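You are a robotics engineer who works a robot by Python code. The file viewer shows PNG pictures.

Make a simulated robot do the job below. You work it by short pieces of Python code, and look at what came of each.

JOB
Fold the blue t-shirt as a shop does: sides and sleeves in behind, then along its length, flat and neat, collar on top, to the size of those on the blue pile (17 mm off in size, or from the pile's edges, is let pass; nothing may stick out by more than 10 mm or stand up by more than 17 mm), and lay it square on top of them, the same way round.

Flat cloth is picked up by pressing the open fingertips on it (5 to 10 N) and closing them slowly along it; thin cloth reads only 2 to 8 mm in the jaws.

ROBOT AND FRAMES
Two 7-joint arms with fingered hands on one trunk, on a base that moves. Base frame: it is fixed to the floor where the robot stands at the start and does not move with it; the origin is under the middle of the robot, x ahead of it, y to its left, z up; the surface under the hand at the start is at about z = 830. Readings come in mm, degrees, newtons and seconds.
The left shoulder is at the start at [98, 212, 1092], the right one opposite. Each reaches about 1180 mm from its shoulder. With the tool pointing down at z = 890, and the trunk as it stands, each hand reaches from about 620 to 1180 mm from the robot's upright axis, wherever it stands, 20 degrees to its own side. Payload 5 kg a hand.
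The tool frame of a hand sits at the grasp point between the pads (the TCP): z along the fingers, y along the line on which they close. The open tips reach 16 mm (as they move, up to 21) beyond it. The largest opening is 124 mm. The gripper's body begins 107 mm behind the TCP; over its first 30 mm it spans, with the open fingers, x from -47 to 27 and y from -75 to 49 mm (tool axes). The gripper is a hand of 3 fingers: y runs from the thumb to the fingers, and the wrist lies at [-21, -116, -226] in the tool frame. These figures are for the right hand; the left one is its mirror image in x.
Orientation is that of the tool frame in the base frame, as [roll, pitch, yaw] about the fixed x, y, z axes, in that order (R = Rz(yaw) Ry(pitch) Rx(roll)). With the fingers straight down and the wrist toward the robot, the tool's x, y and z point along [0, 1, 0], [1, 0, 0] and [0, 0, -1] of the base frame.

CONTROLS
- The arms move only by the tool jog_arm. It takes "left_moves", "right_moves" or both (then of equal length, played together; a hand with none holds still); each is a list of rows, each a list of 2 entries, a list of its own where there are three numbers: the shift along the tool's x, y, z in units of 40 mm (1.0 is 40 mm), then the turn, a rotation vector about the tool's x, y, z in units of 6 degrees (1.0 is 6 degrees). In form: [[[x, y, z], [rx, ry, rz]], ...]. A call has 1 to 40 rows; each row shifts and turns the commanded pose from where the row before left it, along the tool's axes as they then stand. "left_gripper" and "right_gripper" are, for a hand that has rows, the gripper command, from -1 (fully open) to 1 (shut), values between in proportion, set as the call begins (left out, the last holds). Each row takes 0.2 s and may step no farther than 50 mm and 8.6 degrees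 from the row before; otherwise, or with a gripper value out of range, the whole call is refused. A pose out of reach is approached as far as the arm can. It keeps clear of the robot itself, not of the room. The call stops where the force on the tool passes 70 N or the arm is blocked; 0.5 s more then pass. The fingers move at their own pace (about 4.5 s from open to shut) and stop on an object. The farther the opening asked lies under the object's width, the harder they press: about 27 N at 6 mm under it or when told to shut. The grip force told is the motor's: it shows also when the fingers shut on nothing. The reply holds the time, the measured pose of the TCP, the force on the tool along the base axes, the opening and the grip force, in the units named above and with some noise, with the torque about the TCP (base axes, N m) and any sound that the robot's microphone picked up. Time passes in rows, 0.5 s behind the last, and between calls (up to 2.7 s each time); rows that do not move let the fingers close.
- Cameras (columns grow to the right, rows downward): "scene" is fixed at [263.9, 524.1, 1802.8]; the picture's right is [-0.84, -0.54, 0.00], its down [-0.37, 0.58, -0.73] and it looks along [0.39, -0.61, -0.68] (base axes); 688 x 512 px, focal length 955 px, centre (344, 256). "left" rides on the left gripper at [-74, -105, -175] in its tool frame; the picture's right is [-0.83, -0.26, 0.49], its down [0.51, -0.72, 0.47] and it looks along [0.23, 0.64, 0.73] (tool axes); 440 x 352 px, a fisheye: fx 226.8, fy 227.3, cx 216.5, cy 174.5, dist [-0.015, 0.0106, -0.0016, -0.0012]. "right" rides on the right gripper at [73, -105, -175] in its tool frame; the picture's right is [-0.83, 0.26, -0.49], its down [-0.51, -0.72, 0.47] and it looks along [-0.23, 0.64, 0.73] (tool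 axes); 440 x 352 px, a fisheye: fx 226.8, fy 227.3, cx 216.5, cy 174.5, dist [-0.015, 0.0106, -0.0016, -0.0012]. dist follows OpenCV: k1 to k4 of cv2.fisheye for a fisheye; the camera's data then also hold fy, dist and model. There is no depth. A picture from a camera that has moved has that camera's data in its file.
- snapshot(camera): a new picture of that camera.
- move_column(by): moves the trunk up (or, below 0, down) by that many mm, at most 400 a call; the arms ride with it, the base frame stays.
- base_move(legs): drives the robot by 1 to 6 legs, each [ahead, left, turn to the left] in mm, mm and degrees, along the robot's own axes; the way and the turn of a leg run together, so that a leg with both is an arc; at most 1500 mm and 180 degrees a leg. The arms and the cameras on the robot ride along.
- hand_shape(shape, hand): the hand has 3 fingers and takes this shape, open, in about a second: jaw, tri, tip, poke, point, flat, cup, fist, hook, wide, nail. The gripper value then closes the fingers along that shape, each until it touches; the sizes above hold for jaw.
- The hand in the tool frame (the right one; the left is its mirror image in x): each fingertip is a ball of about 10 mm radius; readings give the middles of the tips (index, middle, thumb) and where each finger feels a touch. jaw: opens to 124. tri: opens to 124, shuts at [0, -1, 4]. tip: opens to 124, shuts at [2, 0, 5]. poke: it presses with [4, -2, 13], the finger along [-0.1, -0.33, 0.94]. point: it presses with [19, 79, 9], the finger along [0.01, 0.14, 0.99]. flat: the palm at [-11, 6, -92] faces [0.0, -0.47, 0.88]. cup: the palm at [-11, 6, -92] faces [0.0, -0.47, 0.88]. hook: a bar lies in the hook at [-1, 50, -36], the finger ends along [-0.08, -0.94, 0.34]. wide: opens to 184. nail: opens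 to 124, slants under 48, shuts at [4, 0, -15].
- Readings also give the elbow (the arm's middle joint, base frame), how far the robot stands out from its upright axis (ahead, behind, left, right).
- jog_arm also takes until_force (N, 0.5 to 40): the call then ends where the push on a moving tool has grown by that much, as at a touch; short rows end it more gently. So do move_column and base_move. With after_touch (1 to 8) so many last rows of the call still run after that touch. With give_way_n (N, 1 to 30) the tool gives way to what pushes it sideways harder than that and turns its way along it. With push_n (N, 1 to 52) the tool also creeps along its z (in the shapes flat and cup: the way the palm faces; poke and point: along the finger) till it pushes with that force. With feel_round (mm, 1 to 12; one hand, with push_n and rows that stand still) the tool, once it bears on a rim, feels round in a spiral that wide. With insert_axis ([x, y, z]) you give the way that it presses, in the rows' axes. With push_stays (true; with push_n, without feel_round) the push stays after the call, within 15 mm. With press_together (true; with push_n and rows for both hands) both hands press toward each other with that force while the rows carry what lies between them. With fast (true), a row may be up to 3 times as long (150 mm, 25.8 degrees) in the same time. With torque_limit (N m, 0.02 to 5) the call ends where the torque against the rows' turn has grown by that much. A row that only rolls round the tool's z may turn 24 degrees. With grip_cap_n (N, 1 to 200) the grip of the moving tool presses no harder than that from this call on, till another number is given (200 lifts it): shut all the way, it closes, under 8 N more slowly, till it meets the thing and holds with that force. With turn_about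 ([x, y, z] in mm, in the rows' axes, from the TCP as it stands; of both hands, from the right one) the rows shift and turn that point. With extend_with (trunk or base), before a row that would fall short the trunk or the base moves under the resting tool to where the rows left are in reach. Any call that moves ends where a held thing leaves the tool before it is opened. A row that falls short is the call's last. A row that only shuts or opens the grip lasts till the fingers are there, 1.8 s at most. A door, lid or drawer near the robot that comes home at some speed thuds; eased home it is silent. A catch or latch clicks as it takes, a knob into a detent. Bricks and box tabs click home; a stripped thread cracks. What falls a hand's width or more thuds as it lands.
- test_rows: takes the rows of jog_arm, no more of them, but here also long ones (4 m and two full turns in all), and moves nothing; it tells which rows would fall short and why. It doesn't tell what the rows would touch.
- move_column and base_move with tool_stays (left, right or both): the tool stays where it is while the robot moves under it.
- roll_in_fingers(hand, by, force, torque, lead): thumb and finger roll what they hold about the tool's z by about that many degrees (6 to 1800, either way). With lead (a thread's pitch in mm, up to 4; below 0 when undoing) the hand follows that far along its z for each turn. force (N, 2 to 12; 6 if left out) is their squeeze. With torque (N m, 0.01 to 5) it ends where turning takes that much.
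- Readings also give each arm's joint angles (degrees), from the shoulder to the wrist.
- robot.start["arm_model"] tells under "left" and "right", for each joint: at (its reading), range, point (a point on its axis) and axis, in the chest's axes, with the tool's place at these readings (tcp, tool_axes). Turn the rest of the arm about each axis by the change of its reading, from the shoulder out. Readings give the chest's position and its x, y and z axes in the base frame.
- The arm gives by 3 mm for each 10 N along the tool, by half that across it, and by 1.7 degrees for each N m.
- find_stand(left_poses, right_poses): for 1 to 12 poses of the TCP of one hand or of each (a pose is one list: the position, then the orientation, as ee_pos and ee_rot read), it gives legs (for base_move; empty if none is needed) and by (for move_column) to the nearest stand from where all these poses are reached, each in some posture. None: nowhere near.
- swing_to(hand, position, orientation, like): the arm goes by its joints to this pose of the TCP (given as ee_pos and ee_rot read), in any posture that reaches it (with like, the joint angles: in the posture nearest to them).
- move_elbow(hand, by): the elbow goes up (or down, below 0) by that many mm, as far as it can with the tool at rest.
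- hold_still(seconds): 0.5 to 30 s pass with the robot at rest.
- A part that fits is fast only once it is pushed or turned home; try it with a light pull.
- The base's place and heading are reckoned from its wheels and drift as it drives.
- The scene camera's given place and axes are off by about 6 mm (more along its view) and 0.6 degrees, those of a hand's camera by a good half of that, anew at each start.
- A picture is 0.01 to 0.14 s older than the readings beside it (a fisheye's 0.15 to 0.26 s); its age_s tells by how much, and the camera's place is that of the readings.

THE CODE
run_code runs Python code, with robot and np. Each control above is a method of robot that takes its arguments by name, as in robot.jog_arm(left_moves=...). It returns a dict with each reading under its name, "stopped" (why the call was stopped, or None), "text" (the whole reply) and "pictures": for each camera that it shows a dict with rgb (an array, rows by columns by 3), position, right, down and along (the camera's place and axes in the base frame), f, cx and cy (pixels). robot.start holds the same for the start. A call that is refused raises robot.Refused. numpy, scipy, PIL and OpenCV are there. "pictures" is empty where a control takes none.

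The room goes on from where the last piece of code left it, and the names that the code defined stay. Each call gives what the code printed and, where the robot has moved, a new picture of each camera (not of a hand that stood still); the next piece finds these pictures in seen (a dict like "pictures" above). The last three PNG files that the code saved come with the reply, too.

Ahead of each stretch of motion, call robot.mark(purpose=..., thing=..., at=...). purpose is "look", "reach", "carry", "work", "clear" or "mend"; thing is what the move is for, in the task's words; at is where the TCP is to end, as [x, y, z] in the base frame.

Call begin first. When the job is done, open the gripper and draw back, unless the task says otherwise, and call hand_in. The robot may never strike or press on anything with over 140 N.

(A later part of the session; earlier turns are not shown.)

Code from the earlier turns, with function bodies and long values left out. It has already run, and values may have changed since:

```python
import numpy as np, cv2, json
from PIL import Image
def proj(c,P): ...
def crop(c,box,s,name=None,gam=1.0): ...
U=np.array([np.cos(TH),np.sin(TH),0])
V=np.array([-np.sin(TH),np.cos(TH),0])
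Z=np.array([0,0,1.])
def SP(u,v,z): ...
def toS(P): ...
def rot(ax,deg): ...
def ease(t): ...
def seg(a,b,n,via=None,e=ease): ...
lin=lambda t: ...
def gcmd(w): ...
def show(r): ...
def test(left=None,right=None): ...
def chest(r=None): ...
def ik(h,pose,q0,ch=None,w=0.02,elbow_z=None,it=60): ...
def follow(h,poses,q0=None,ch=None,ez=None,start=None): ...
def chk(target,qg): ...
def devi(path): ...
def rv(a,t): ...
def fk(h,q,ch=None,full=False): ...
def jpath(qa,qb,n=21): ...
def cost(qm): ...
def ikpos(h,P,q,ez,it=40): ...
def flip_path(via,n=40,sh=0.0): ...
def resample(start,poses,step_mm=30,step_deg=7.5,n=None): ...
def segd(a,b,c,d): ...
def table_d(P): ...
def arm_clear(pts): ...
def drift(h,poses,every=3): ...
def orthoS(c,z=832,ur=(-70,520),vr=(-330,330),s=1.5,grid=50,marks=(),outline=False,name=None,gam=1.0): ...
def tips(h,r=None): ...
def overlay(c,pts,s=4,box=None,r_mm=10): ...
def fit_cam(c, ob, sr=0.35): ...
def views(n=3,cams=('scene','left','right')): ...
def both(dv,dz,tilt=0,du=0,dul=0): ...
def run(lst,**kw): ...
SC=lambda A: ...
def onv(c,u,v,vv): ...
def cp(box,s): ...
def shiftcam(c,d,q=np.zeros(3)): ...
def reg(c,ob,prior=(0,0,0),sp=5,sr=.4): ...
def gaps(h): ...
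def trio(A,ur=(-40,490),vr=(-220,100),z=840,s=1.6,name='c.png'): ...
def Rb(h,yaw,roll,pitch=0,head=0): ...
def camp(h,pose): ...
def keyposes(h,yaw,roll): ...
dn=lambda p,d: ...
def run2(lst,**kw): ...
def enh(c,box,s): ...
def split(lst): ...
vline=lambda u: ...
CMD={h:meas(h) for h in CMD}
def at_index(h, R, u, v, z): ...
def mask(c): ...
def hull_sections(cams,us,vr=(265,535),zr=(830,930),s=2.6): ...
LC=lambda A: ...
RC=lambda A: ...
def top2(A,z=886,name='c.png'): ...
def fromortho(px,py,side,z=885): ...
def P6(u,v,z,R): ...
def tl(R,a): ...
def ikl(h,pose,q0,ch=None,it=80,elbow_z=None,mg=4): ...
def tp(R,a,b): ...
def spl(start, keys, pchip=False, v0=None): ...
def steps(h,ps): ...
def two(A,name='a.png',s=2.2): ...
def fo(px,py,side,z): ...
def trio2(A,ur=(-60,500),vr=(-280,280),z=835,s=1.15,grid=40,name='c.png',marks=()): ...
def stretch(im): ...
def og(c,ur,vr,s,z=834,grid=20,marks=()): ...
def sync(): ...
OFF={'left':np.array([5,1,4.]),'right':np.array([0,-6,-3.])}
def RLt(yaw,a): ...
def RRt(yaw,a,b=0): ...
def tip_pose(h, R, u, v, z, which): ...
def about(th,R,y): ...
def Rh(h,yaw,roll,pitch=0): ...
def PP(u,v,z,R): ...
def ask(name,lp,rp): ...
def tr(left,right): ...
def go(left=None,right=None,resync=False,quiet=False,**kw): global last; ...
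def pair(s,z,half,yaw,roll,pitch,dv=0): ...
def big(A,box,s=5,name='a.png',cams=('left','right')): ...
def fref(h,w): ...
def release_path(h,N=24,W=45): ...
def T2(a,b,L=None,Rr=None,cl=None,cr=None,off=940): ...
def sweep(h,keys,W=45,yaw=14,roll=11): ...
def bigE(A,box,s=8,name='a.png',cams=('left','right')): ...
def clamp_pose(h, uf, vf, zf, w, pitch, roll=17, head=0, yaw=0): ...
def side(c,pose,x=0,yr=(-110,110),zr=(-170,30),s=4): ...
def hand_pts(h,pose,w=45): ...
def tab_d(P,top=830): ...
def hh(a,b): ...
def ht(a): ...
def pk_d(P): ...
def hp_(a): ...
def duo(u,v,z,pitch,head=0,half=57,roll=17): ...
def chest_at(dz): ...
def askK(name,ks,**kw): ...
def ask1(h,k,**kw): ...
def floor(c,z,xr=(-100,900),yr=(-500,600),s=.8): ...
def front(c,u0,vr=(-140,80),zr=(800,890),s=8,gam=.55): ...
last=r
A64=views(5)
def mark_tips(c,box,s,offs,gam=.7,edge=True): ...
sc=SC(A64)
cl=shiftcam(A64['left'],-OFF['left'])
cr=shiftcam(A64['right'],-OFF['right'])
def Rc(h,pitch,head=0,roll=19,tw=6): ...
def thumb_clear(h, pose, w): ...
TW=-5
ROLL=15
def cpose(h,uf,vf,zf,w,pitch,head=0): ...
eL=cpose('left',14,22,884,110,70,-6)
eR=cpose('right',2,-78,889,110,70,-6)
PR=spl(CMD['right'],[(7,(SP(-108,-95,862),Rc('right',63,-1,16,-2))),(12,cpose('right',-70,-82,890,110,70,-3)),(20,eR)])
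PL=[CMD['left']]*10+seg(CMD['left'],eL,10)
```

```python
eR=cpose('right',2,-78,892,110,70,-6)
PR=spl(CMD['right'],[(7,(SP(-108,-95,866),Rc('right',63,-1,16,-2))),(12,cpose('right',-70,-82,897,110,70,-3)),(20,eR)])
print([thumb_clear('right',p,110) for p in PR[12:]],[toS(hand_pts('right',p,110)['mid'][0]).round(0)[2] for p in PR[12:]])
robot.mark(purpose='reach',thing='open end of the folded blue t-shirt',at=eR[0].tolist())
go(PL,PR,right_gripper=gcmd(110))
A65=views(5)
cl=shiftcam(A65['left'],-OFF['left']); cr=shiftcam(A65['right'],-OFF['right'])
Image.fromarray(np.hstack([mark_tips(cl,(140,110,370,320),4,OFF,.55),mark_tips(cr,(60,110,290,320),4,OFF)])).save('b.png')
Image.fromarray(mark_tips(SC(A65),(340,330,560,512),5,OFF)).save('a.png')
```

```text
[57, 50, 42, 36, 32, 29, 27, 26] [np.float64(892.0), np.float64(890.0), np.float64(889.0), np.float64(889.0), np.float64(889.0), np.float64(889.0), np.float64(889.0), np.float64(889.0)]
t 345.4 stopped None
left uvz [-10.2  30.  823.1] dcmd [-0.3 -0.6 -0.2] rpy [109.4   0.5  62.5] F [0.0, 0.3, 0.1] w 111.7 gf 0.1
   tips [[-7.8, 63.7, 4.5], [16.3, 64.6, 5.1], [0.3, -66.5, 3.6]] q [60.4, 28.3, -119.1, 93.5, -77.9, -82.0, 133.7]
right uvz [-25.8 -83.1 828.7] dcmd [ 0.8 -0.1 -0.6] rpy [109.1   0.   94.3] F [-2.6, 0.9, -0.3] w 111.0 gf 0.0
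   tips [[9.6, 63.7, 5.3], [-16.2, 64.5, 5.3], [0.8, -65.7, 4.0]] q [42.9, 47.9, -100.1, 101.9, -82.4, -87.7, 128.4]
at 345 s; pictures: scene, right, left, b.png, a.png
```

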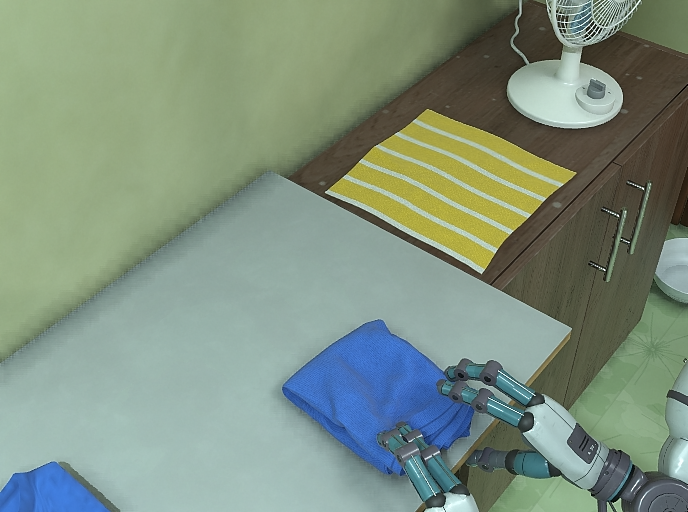

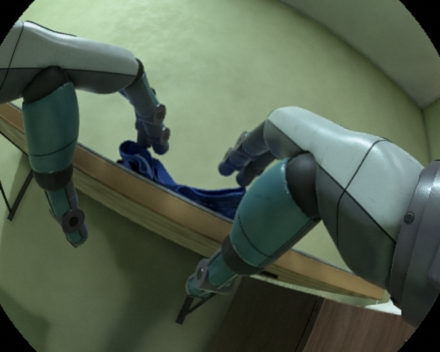

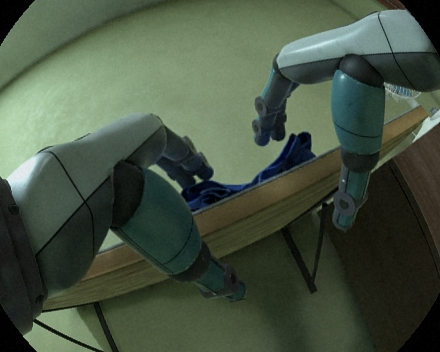

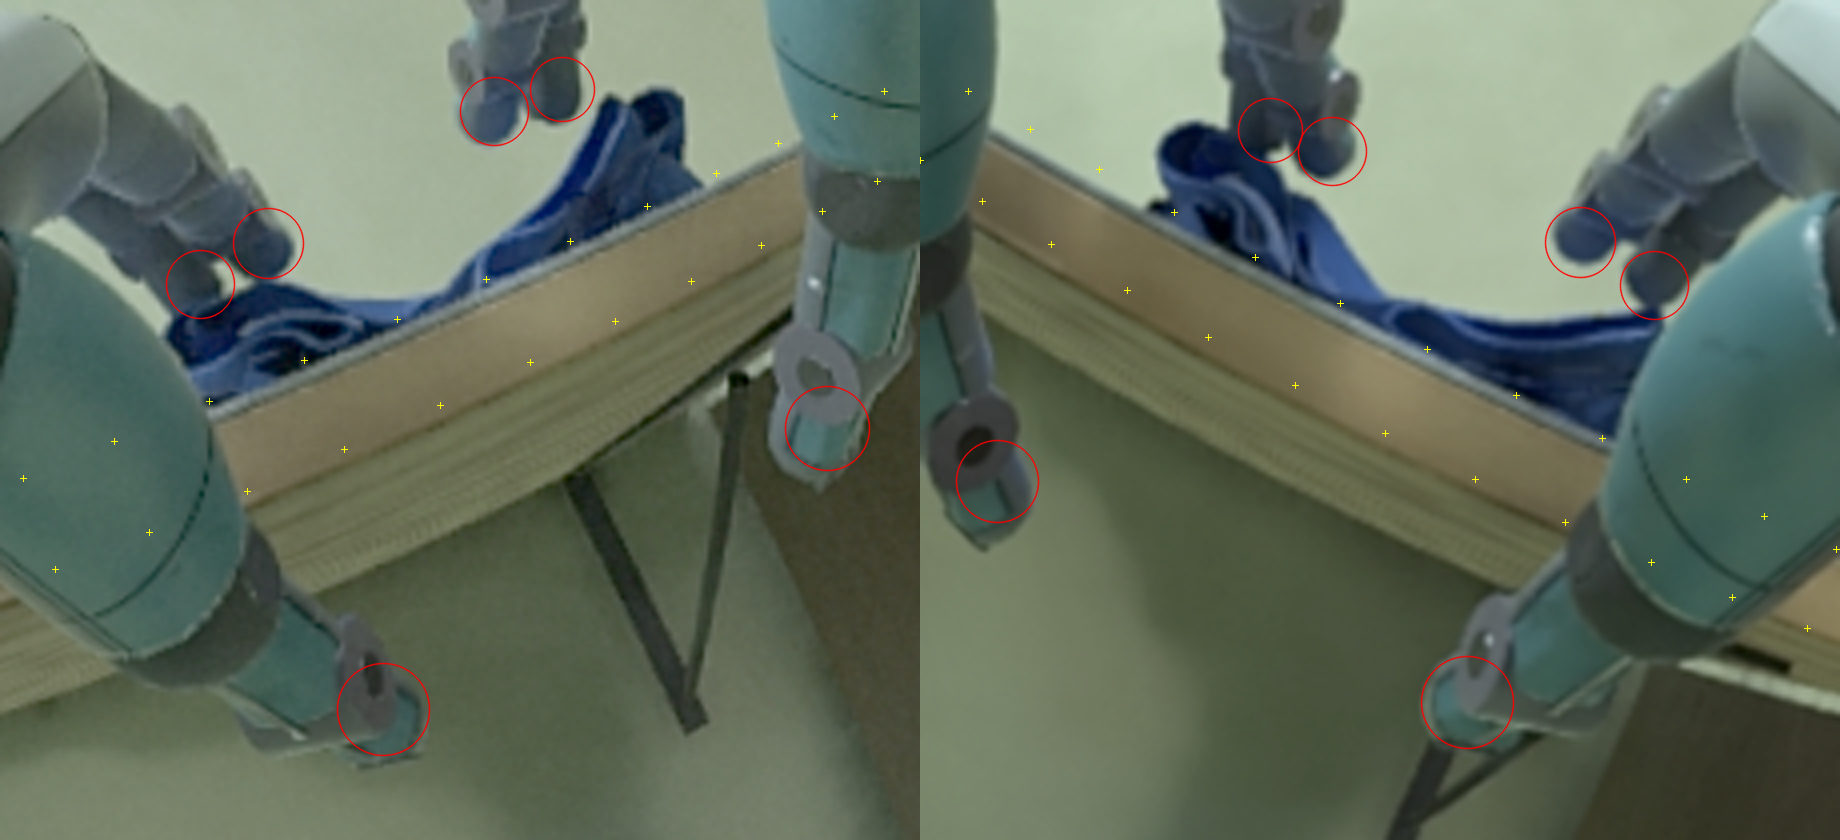

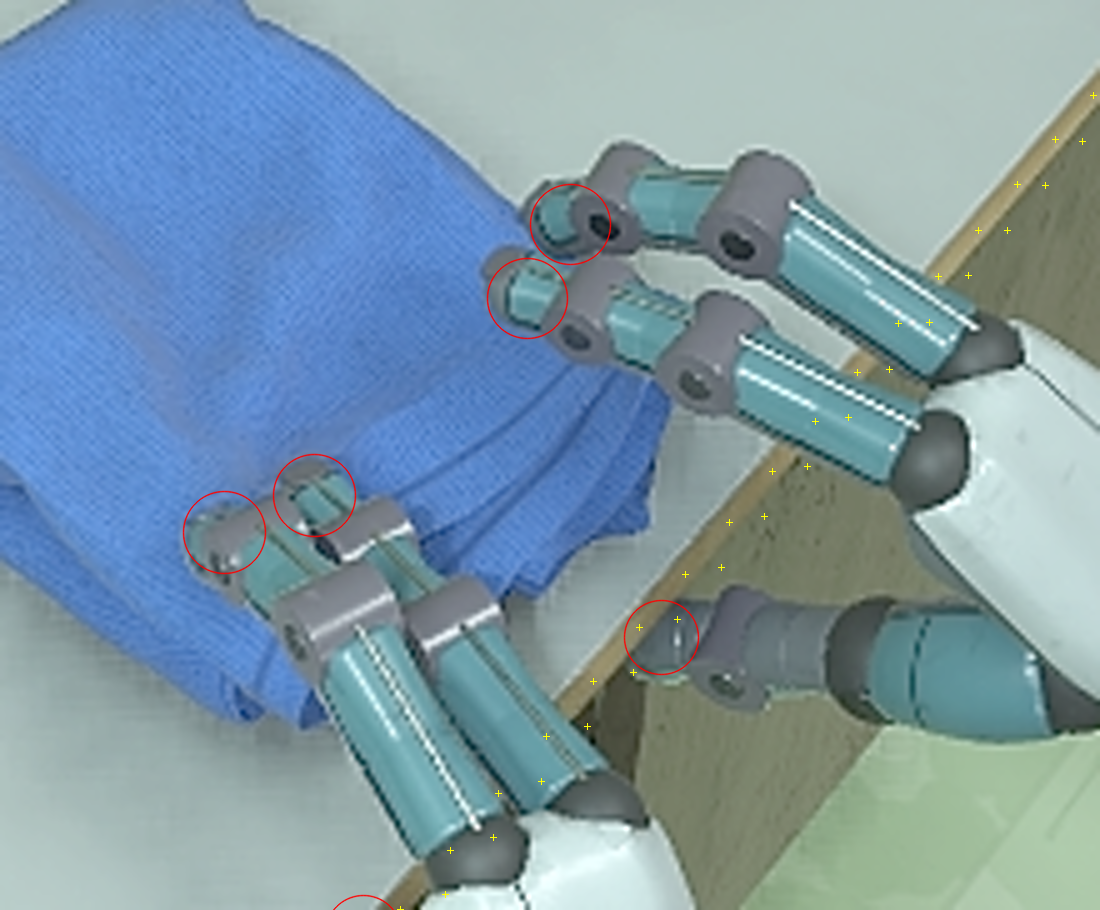

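```python
N=9; PL=[];PR=[]
for i in range(1,N+1):
    t=ease(i/N); w=max(76,110-5.5*i)
    PL.append(cpose('left',14,22+4*t,884-30*t,w,70,-6)); PR.append(cpose('right',2,-78-3*t,892-38*t,w,70,-6))
print([thumb_clear('right',p,max(76,110-5.5*(i+2))) for i,p in enumerate(PR)],[thumb_clear('left',p,max(76,110-5.5*(i+2))) for i,p in enumerate(PL)])
robot.mark(purpose='reach',thing='open end of the folded blue t-shirt',at=cpose('right',2,-81,845,76,70,-6)[0].tolist())
go(PL,PR,left_gripper=gcmd(76),right_gripper=gcmd(76))
F0={h:np.array(last[h+'_wrist_force']) for h in ('left','right')}
PL=[cpose('left',14,26,854-1.5*i,76,70,-6) for i in range(1,13)]; PR=[cpose('right',2,-81,854-1.5*i,76,70,-6) for i in range(1,13)]
go(PL,PR,until_force=3)
def ftrue(h): 
    t=tips(h); return [(toS(x)-OFF[h]).round(1) for x in t]
for h in ('left','right'): print(h,ftrue(h),np.array(last[h+'_wrist_force'])-F0[h])
```

```text
[21, 20, 19, 19, 18, 20, 24, 27, 30] [19, 18, 17, 15, 14, 13, 14, 15, 16]
t 348.9 stopped None
left uvz [ -5.3  32.3 809.6] dcmd [-0.6 -0.3  0.2] rpy [109.4   0.5  62.5] F [-0.1, 0.3, 0.3] w 76.5 gf 0.1
   tips [[-8.2, 48.1, 5.3], [16.4, 48.6, 5.1], [0.4, -48.1, 4.8]] q [59.5, 27.5, -119.0, 90.8, -78.5, -81.8, 135.4]
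right uvz [-20.9 -85.1 807.3] dcmd [ 0.2  0.2 -0.1] rpy [109.1   0.   94.3] F [-2.8, 0.8, 0.0] w 78.1 gf 0.0
   tips [[8.9, 47.7, 5.1], [-14.7, 47.2, 4.5], [-0.1, -48.7, 4.3]] q [42.7, 46.3, -100.8, 98.1, -82.5, -88.1, 130.7]
t 350.8 stopped stopped in row 7 (left hand): the force on the tool changed by as much as was asked; the commanded pose now lies on the row's line, as far along as the tool got
left uvz [ -5.8  32.2 803.5] dcmd [-1.1 -0.4 12.1] rpy [109.2   0.5  62.5] F [0.9, -0.1, 2.8] w 75.8 gf 0.0
   tips [[-8.0, 48.5, 4.0], [14.2, 47.8, 4.0], [-0.2, -49.2, 4.0]] q [58.9, 27.2, -118.8, 89.8, -79.0, -82.0, 135.9]
right uvz [-21.5 -84.7 800.8] dcmd [-0.4  0.6 11.4] rpy [109.1   0.   94.3] F [-2.6, 0.7, 1.5] w 78.1 gf 0.1
   tips [[8.8, 48.3, 4.3], [-14.7, 47.2, 4.5], [-0.1, -48.7, 4.3]] q [42.3, 45.8, -100.6, 97.0, -82.7, -88.2, 131.2]
left [array([  7.7,  14.8, 849.1]), array([ 15.8,  35.4, 848.2]), array([-19.5,  33.2, 756.7])] [ 1.  -0.4  2.5]
right [array([ -1.5, -67.6, 848. ]), array([  2.4, -90.8, 846.9]), array([-31.2, -81.9, 756.4])] [ 0.2 -0.1  1.5]
at 351 s; pictures: scene, right, left
```

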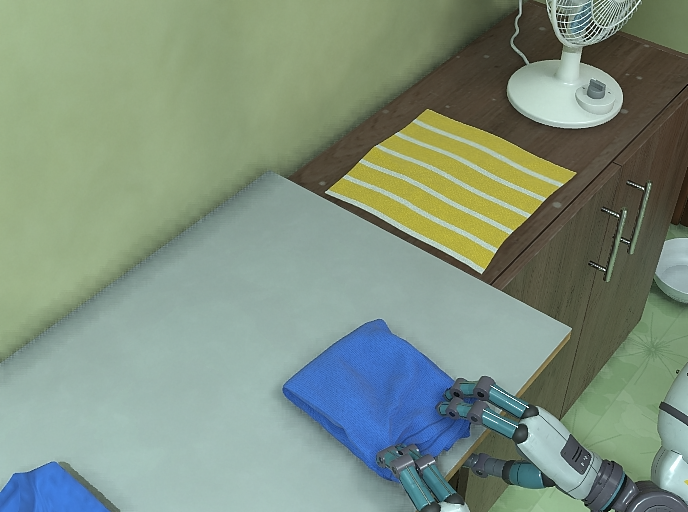

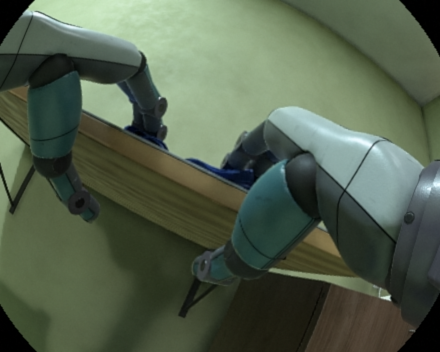

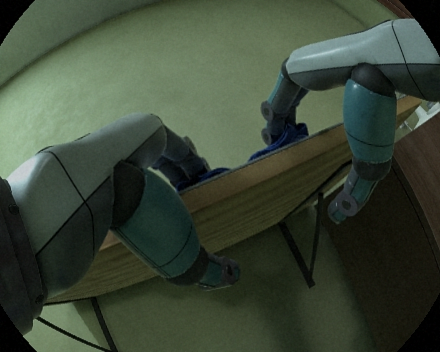

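```python
def dz(h,d,n=3): return [(CMD[h][0]+Z*d*min(1,(i+1)/n),CMD[h][1]) for i in range(n+1)]
# keep the commanded orientation, not the noisy measured one
CMD['left']=(CMD['left'][0],cpose('left',14,26,848,76,70,-6)[1]); CMD['right']=(CMD['right'][0],cpose('right',2,-81,848,76,70,-6)[1])
robot.mark(purpose='work',thing='folded blue t-shirt',at=(CMD['right'][0]-Z*3).tolist())
go(dz('left',-2.5,2),dz('right',-3,2))
for h in ('left','right'): print(h,ftrue(h),np.array(last[h+'_wrist_force'])-F0[h])
print(last['text'][-700:])
A66=views(4,('scene',)); Image.fromarray(mark_tips(SC(A66),(270,300,560,512),4.5,OFF)).save('a.png')
```

```text
t 351.9 stopped None
left uvz [ -6.3  32.4 801.9] dcmd [-0.5  0.3  0.9] rpy [109.    0.5  62.5] F [-0.5, 0.3, 5.5] w 77.6 gf 0.1
   tips [[-7.7, 48.3, 4.6], [15.3, 48.4, 4.5], [-0.2, -49.2, 4.0]] q [58.7, 27.1, -118.7, 89.3, -79.2, -82.1, 136.2]
right uvz [-21.7 -84.8 799.1] dcmd [-0.2 -0.1  1.3] rpy [108.9   0.1  94.3] F [-3.4, 0.8, 4.4] w 79.5 gf 0.0
   tips [[8.1, 48.2, 6.0], [-15.8, 49.0, 4.8], [-0.1, -48.7, 4.3]] q [42.1, 45.6, -100.6, 96.5, -82.9, -88.3, 131.5]
left [array([  7.6,  15.2, 847.1]), array([ 16.1,  36.5, 847.1]), array([-19.9,  33.4, 755.1])] [-0.4  0.   5.2]
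right [array([ -0.1, -68.1, 845.7]), array([  3.1, -91.8, 846.9]), array([-31.2, -82. , 754.6])] [-0.6  0.   4.4]
force: [-3.4, 0.8, 4.4]
right_torque: [-0.04, -0.01, -0.24]
right_grip_width: 79.5
right_finger_force: 0.0
right_shape: jaw
right_fingertips: [[8.1, 48.2, 6.0], [-15.8, 49.0, 4.8], [-0.1, -48.7, 4.3]]
right_joint angles: [42.1, 45.6, -100.6, 96.5, -82.9, -88.3, 131.5]
right_elbow: [202.0, -528.8, 1059.9]
left joints allow a turn about the tool's z of: [310.0, -160.0]
right joints allow a turn about the tool's z of: [150.0, -270.0]
trunk travel left (down, up): [-551.0, 13.0]
robot x, y, heading: [-1.1, -2.1, -0.1]
stands out: [610.0, 260.0, 500.0, 610.0]
chest position: [-5.6, 0.0, 1371.4]
chest axes: [[0.9854, 0.0, -0.1703], [-0.0001, 1.0, -0.0002], [0.1703, 0.0002, 0.9854]]
stops so far: 1
at 352 s; pictures: scene, a.png
```

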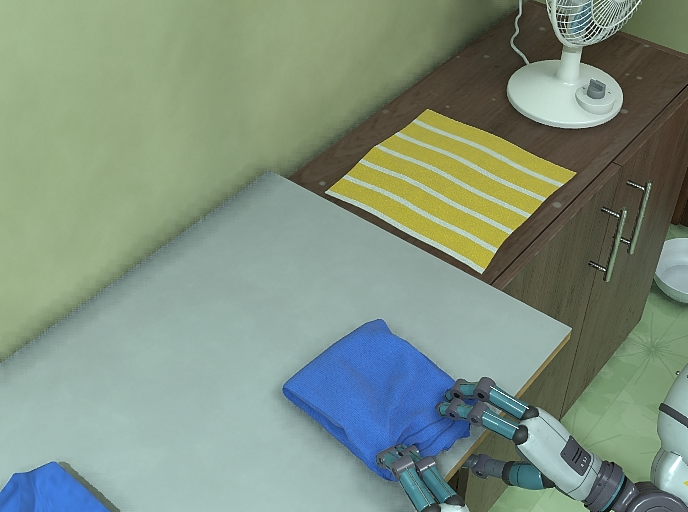

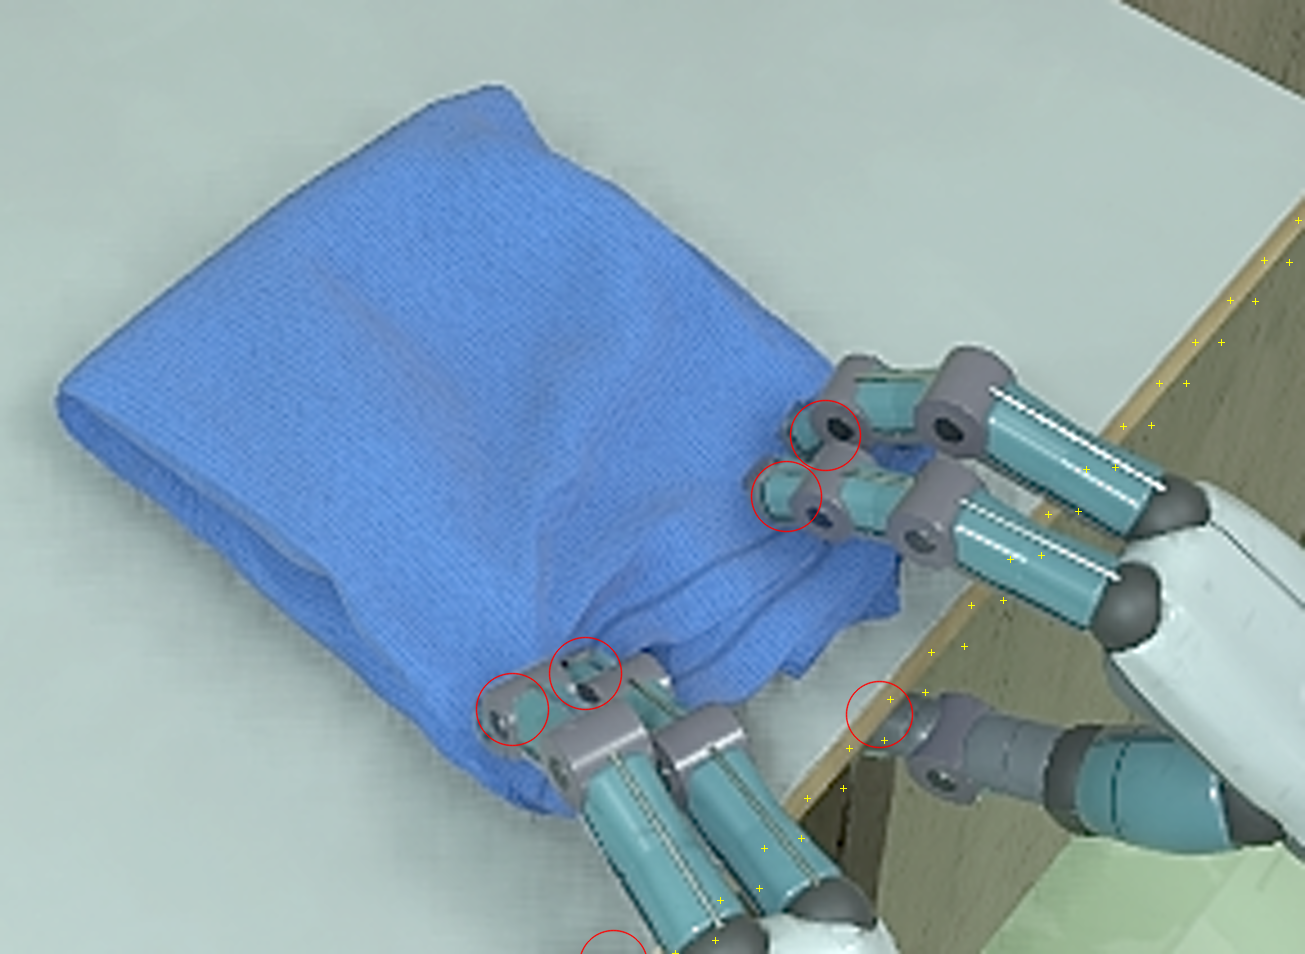

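```python
def rigid(ctr,d,ang,N,e=ease):
    out={}
    for h in ('left','right'):
        p,R=CMD[h]; out[h]=[]
        for i in range(1,N+1):
            t=e(i/N); Q_=rot(Z,ang*t); out[h].append((ctr+Q_@(p-ctr)+d*t,Q_@R))
    return out['left'],out['right']
ctr=SP(6.7,-27,0)
PL,PR=rigid(ctr,-U*58,5.5,14)
print(steps('left',PL),[thumb_clear('left',p,76) for p in PL[::4]]); test(PL,PR)
robot.mark(purpose='work',thing='folded blue t-shirt',at=PR[-1][0].tolist())
go(PL,PR)
for h in ('left','right'): print(h,ftrue(h),np.array(last[h+'_wrist_force'])-F0[h])
A67=views(5)
cl=shiftcam(A67['left'],-OFF['left']); cr=shiftcam(A67['right'],-OFF['right'])
Image.fromarray(np.hstack([mark_tips(cl,(140,110,370,320),4,OFF,.5),mark_tips(cr,(60,110,290,320),4,OFF,.6)])).save('b.png')
Image.fromarray(mark_tips(SC(A67),(300,330,560,512),5,OFF)).save('a.png')
```

```text
(5.7, 0.5) [23, 40, 46, 52]
every row is in reach
left fingertips at the last pose, as now bent (base frame): [[522.0, -69.0, 844.0], [531.0, -48.0, 845.0], [494.0, -50.0, 753.0]]
right fingertips at the last pose, as now bent (base frame): [[509.0, -160.0, 841.0], [513.0, -184.0, 842.0], [478.0, -173.0, 750.0]]
t 355.3 stopped None
left uvz [-68.9  31.  801.8] dcmd [0.6 0.2 0.8] rpy [108.7   0.5  67.8] F [0.2, 0.0, 4.5] w 75.8 gf 0.0
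   tips [[-9.1, 45.4, 4.5], [16.5, 46.8, 4.7], [-0.2, -49.2, 4.0]] q [53.5, 27.7, -117.9, 94.6, -80.0, -88.7, 127.8]
right uvz [-72.4 -87.4 799.5] dcmd [ 1.4 -0.4  1.7] rpy [109.1  -0.2  99.6] F [-1.9, 1.5, 5.0] w 77.3 gf 0.0
   tips [[8.6, 46.8, 4.5], [-16.0, 46.9, 4.2], [-0.1, -48.7, 4.3]] q [40.2, 48.7, -102.8, 99.9, -88.4, -87.9, 133.1]
left [array([-55.3,  14.3, 844.4]), array([-47.4,  38.6, 845.5]), array([-82.5,  30.8, 754.9])] [ 0.3 -0.3  4.2]
right [array([-53.7, -69.1, 845.3]), array([-47.5, -92.9, 845.4]), array([-81.9, -85.5, 755.1])] [0.9 0.7 5. ]
at 355 s; pictures: scene, right, left, b.png, a.png
```

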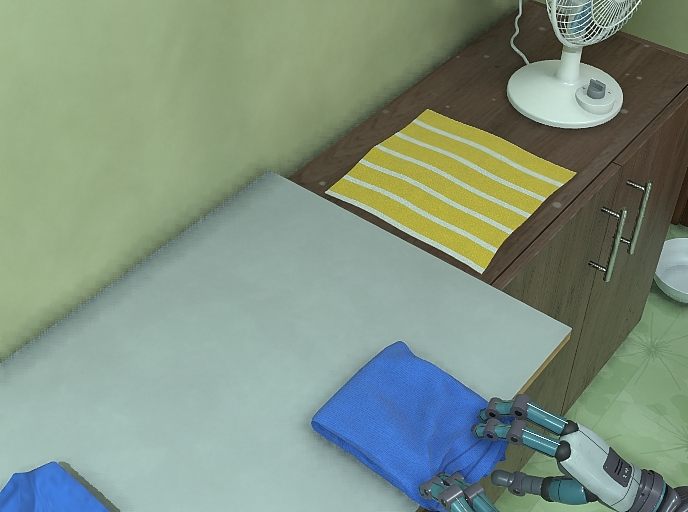

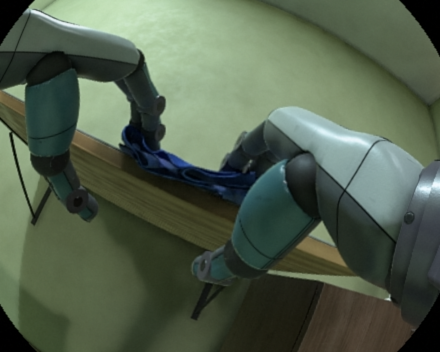

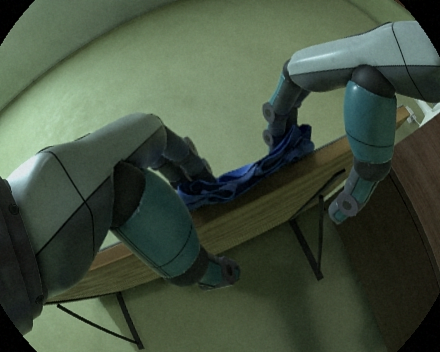

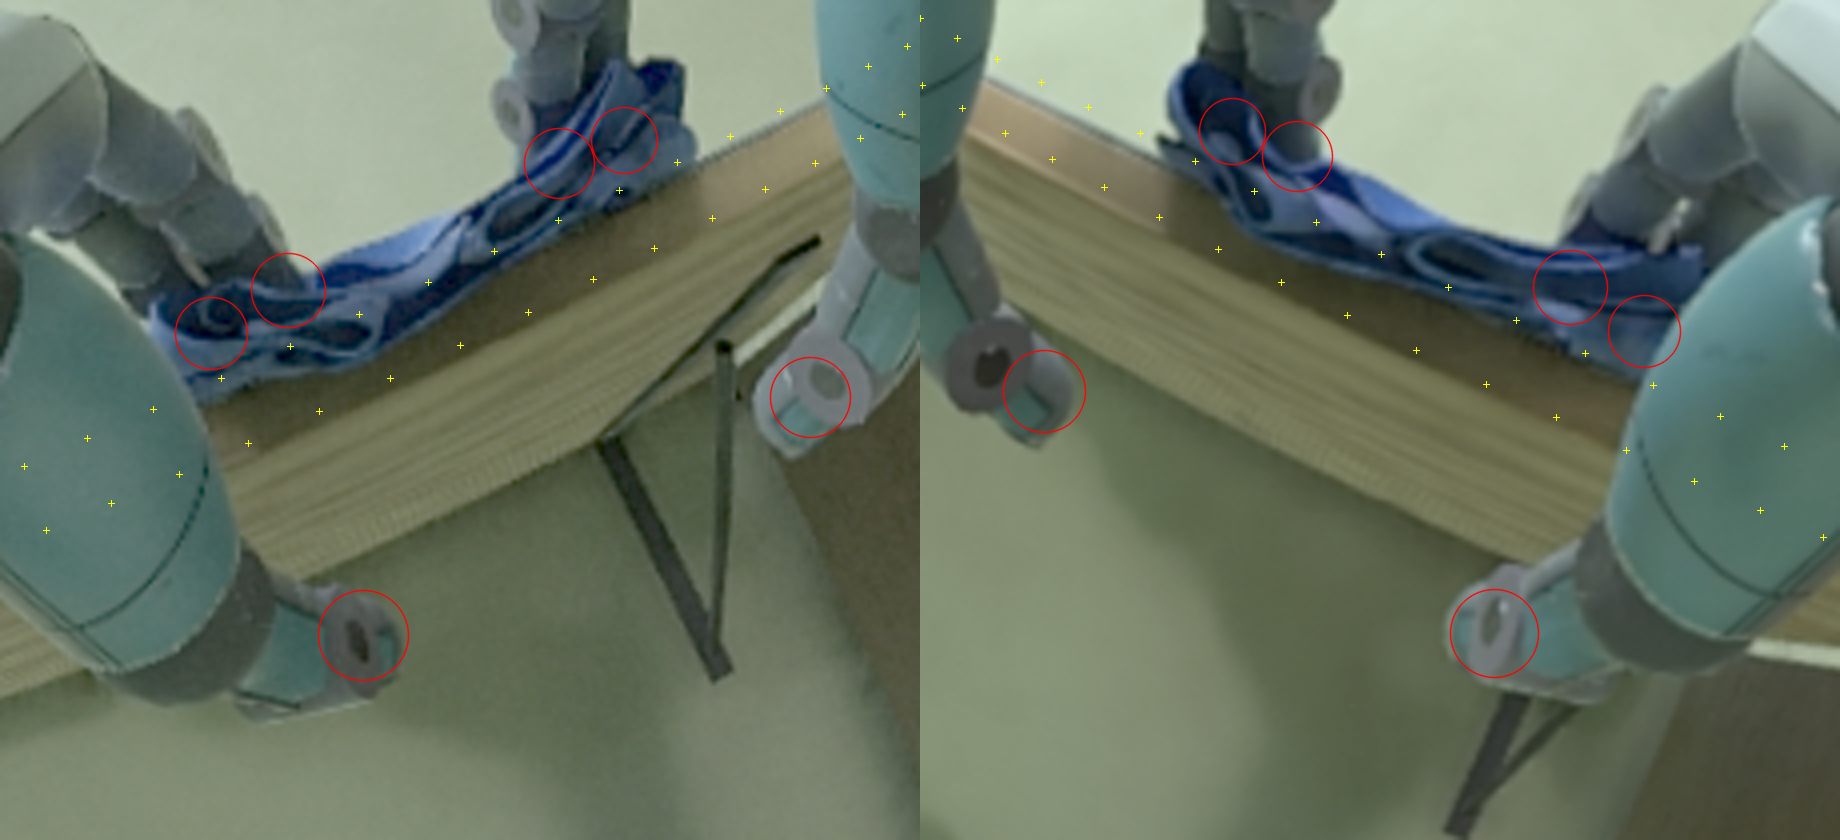

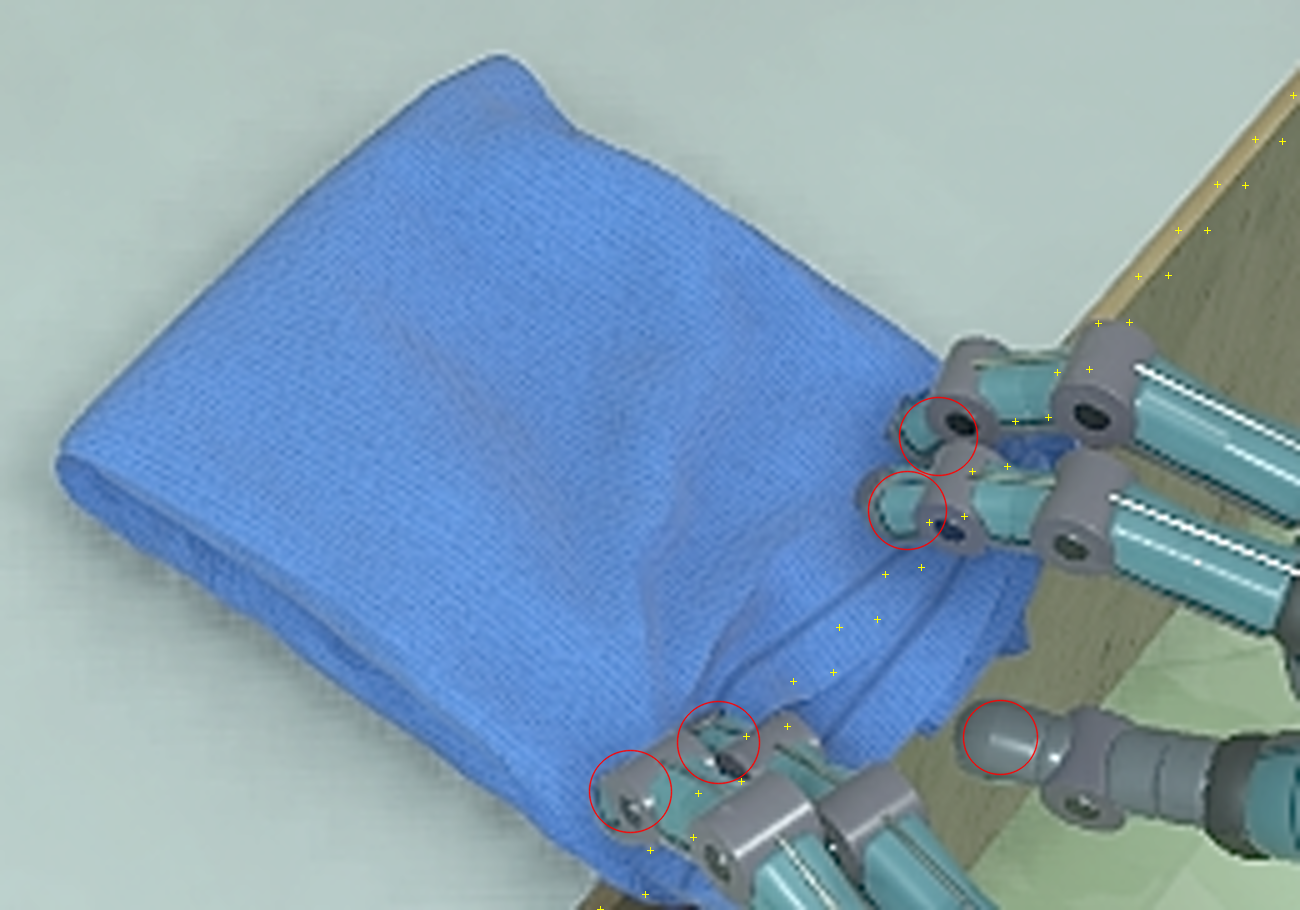

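```python
def fpos(h,pose,w): return pose[0]+pose[1]@np.array([4 if h=='left' else -4,10+w/2,5.])
PP_={}
for h in ('left','right'):
    f0=fpos(h,CMD[h],76); R=CMD[h][1]; print(h,toS(f0)-OFF[h]); PP_[h]=[]
    for i in range(1,19):
        w=max(76-5.5*(i-.7),-4); f=f0-U*9*ease(min(i/4,1))+Z*3*ease(np.clip((i-4)/6,0,1))
        PP_[h].append((f-R@np.array([4 if h=='left' else -4,10+w/2,5.]),R))
    print([thumb_clear(h,p,max(76-5.5*(i+1.5),6)) for i,p in enumerate(PP_[h])])
test(PP_['left'],PP_['right'])
robot.mark(purpose='reach',thing='open end of the folded blue t-shirt',at=PP_['right'][-1][0].tolist())
go(PP_['left'],PP_['right'],left_gripper=1,right_gripper=1)
for h in ('left','right'): print(h,ftrue(h),np.array(last[h+'_wrist_force'])-F0[h],gaps(h))
print([l for l in last['text'].split('\n') if 'touch' in l or 'feel' in l])
A68=views(5)
cl=shiftcam(A68['left'],-OFF['left']); cr=shiftcam(A68['right'],-OFF['right'])
Image.fromarray(np.hstack([crop(cl,(160,110,340,290),5,gam=.5),crop(cr,(90,110,270,290),5,gam=.6)])).save('b.png')
Image.fromarray(mark_tips(SC(A68),(300,330,560,512),5,OFF)).save('a.png')
```

```text
left [-50.4  26.  845.6]
[49, 45, 41, 37, 32, 27, 21, 17, 13, 10, 9, 7, 6, 5, 4, 4, 4, 4]
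right [-50.9 -80.9 844.4]
[50, 46, 43, 38, 33, 28, 23, 18, 14, 11, 9, 7, 6, 6, 5, 4, 4, 4]
every row is in reach
left fingertips at the last pose, as now bent (base frame): [[524.0, -73.0, 883.0], [534.0, -50.0, 884.0], [497.0, -53.0, 794.0]]
right fingertips at the last pose, as now bent (base frame): [[511.0, -157.0, 882.0], [516.0, -181.0, 882.0], [482.0, -170.0, 791.0]]
t 359.5 stopped None
left uvz [-65.4  27.1 841.4] dcmd [ 0.3 -0.1 -0.4] rpy [108.9   0.5  67.9] F [0.0, 0.1, -0.3] w 12.6 gf 26.9
   tips [[-8.5, 3.0, 4.9], [14.8, 34.1, 3.4], [8.4, -9.7, 1.2]] q [56.2, 29.4, -117.8, 100.6, -78.2, -88.1, 124.2]
right uvz [-69.3 -84.8 838.3] dcmd [ 0.6 -1.  -0.3] rpy [109.4  -0.3  99.4] F [-2.9, 0.7, -0.3] w 56.3 gf 0.1
   tips [[7.7, 45.4, 5.2], [-15.1, 49.7, 5.3], [-0.1, -26.1, 3.9]] q [42.0, 51.4, -102.5, 106.0, -87.1, -86.4, 129.8]
left [array([-64.4,  14.4, 843.7]), array([-49.4,  34.5, 873.4]), array([-66.9,  32.7, 832.8])] [ 0.1 -0.2 -0.6] [21.5 44.3]
right [array([-50. , -67.4, 882.4]), array([-42.6, -89. , 886.3]), array([-72.2, -81.1, 815.4])] [-0.1 -0.1 -0.3] [71.9 77.3]
[]
at 363 s; pictures: scene, right, left, b.png, a.png
```

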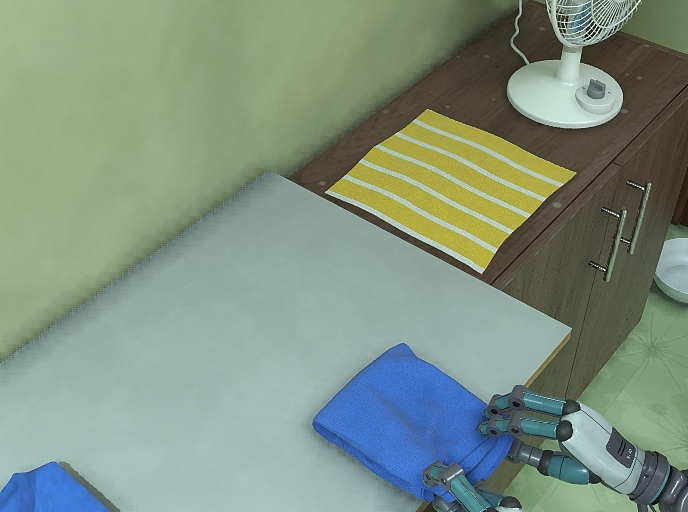

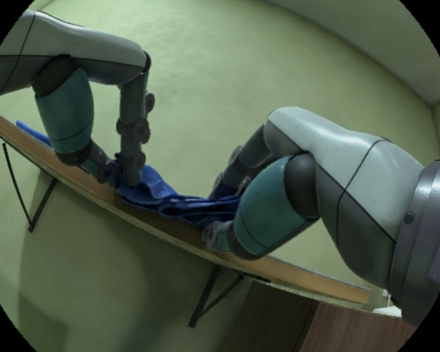

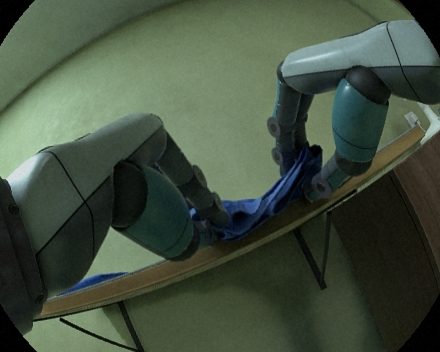

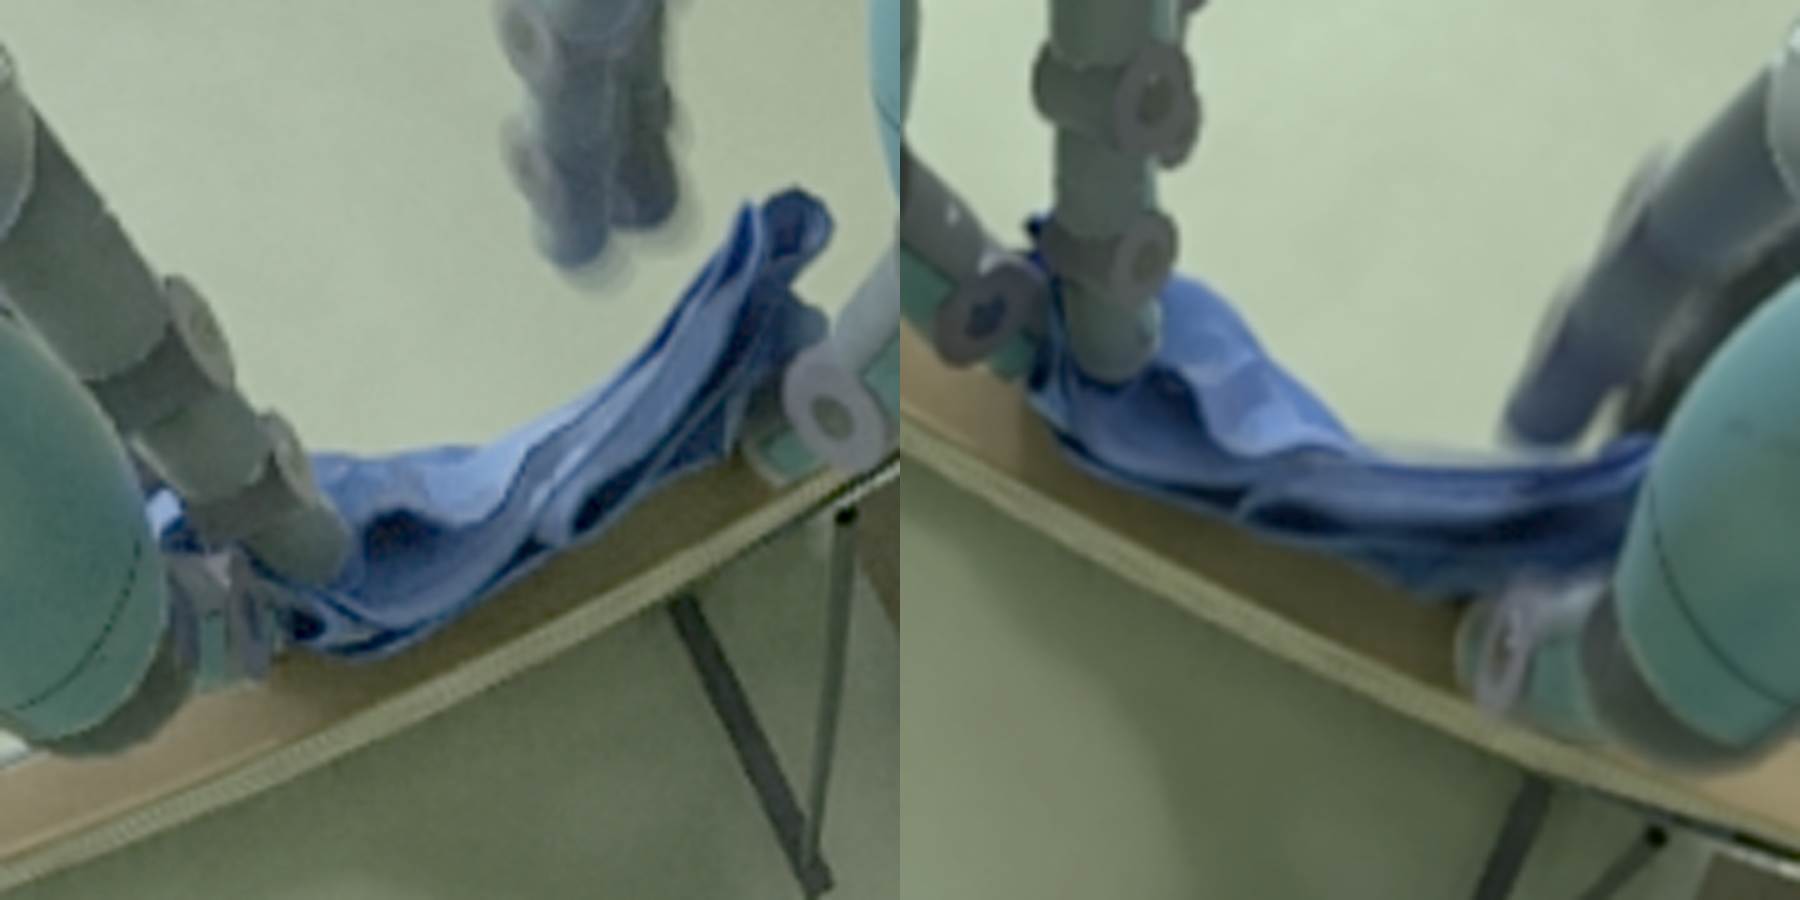

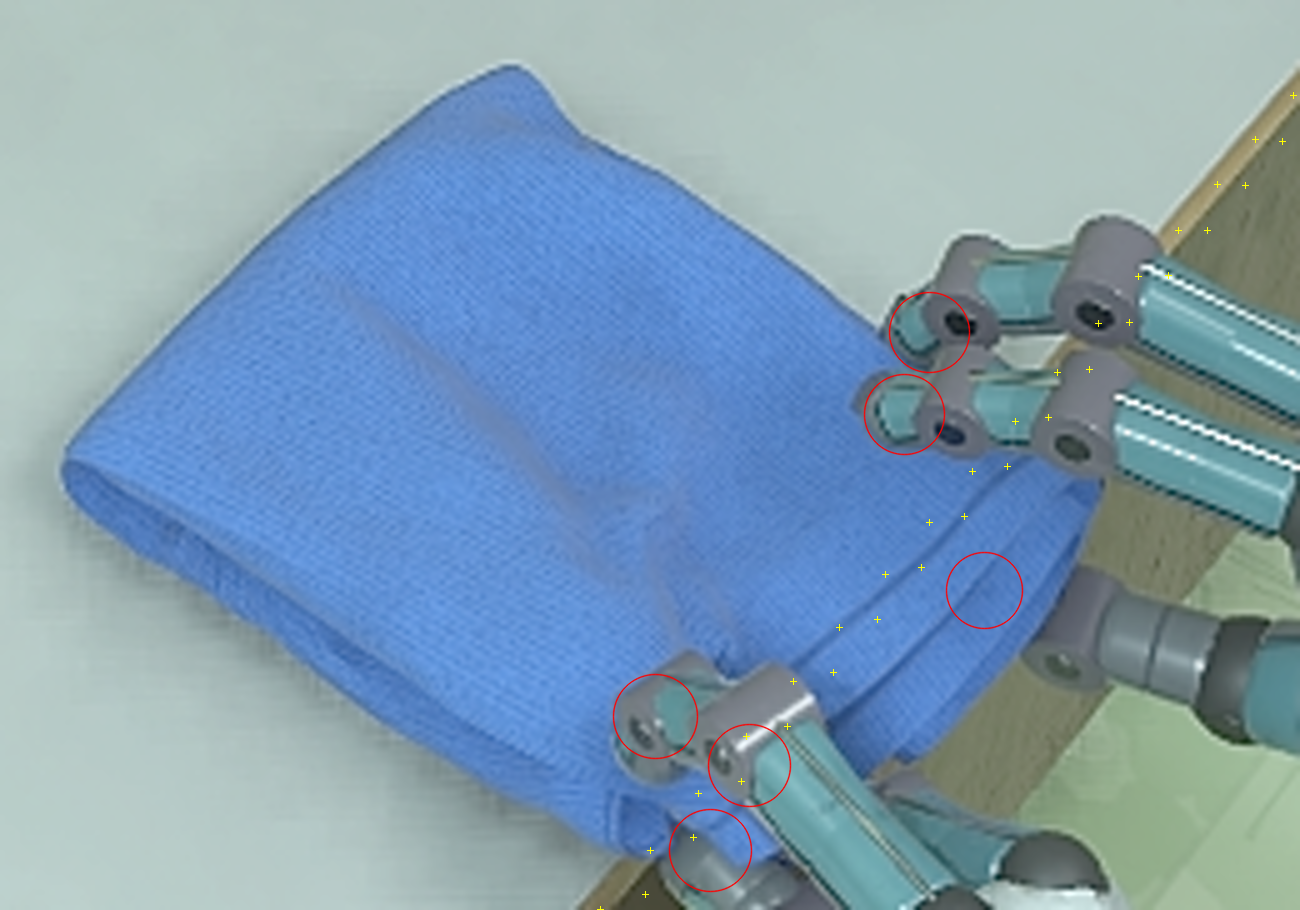

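```python
r=robot.snapshot(camera='left'); print(r['text'])
```

```text
taken
at 366 s; pictures: none, as the robot has not moved
```

```python
r=robot.hold_still(seconds=0.5); last=r; show(r)
for h in ('left','right'): print(h,ftrue(h),np.array(last[h+'_wrist_force'])-F0[h],gaps(h))
print(r['text'][:900])
A69=views(3)
cl=shiftcam(A69['left'],-OFF['left']); cr=shiftcam(A69['right'],-OFF['right'])
Image.fromarray(np.hstack([crop(cl,(160,110,340,290),5,gam=.5),crop(cr,(90,110,270,290),5,gam=.6)])).save('b.png')
Image.fromarray(mark_tips(SC(A69),(300,330,560,512),5,OFF)).save('a.png')
```

```text
t 368.4 stopped None
left uvz [-65.6  27.2 841.3] dcmd [ 0.1 -0.  -0.5] rpy [108.9   0.5  67.9] F [-0.2, -0.1, -0.3] w 9.8 gf 26.8
   tips [[-8.5, 3.0, 4.9], [16.1, 31.5, 3.1], [9.2, -6.4, 1.5]] q [56.2, 29.3, -117.8, 100.6, -78.2, -88.1, 124.2]
right uvz [-69.5 -84.7 838.5] dcmd [ 0.4 -0.9 -0.1] rpy [109.3  -0.3  99.5] F [-2.6, 0.9, 1.5] w 0.0 gf 26.7
   tips [[9.3, 8.8, 5.3], [-16.0, 9.4, 5.9], [-1.2, -13.3, 4.3]] q [42.0, 51.4, -102.5, 106.0, -87.2, -86.4, 129.8]
left [array([-64.6,  14.5, 843.6]), array([-50.3,  36.2, 871. ]), array([-65.6,  33.2, 835.7])] [-0.1 -0.4 -0.6] [20.3 38.6]
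right [array([-62.3, -68.7, 848.1]), array([-55. , -92.9, 848.3]), array([-67.6, -80.9, 827.5])] [0.2 0.1 1.5] [24.5 27.1]
time_s: 368.4
left_ee_pos: [508.5, -58.0, 841.3]
left_ee_rot: [108.9, 0.5, 67.9]
left_wrist_force: [-0.2, -0.1, -0.3]
left_mean force: [-0.25, -0.16, -0.29]
left_torque: [0.0, -0.09, -0.03]
left_grip_width: 9.8
left_finger_force: 26.8
left_shape: jaw
left_fingertips: [[-8.5, 3.0, 4.9], [16.1, 31.5, 3.1], [9.2, -6.4, 1.5]]
left_joint angles: [56.2, 29.3, -117.8, 100.6, -78.2, -88.1, 124.2]
left_elbow: [317.0, 419.1, 1057.9]
right_ee_pos: [493.6, -169.0, 838.5]
right_ee_rot: [109.3, -0.3, 99.5]
right_wrist_force: [-2.6, 0.9, 1.5]
right_mean force: [-2.52, 0.9, 1.45]
right_torque: [0.01, 0.0, -0.28]
right_grip_width: 0.0
right_finger_force: 26.7
right_shape: jaw
right_fingertips: [[9.3, 8.8, 5.3], [-16.0, 9.4, 5.9], [-1.2, -13.3, 4.3]]
right_joint angles: [42.0, 51.4, -102.5, 106.0, -87.2, -86.4, 129.8]
right_elbow: [182.0, -564.1, 1087.9]
trunk travel left (down, up): [-551.0, 13.0]
robot
at 368 s; pictures: scene, right, b.png, a.png
```

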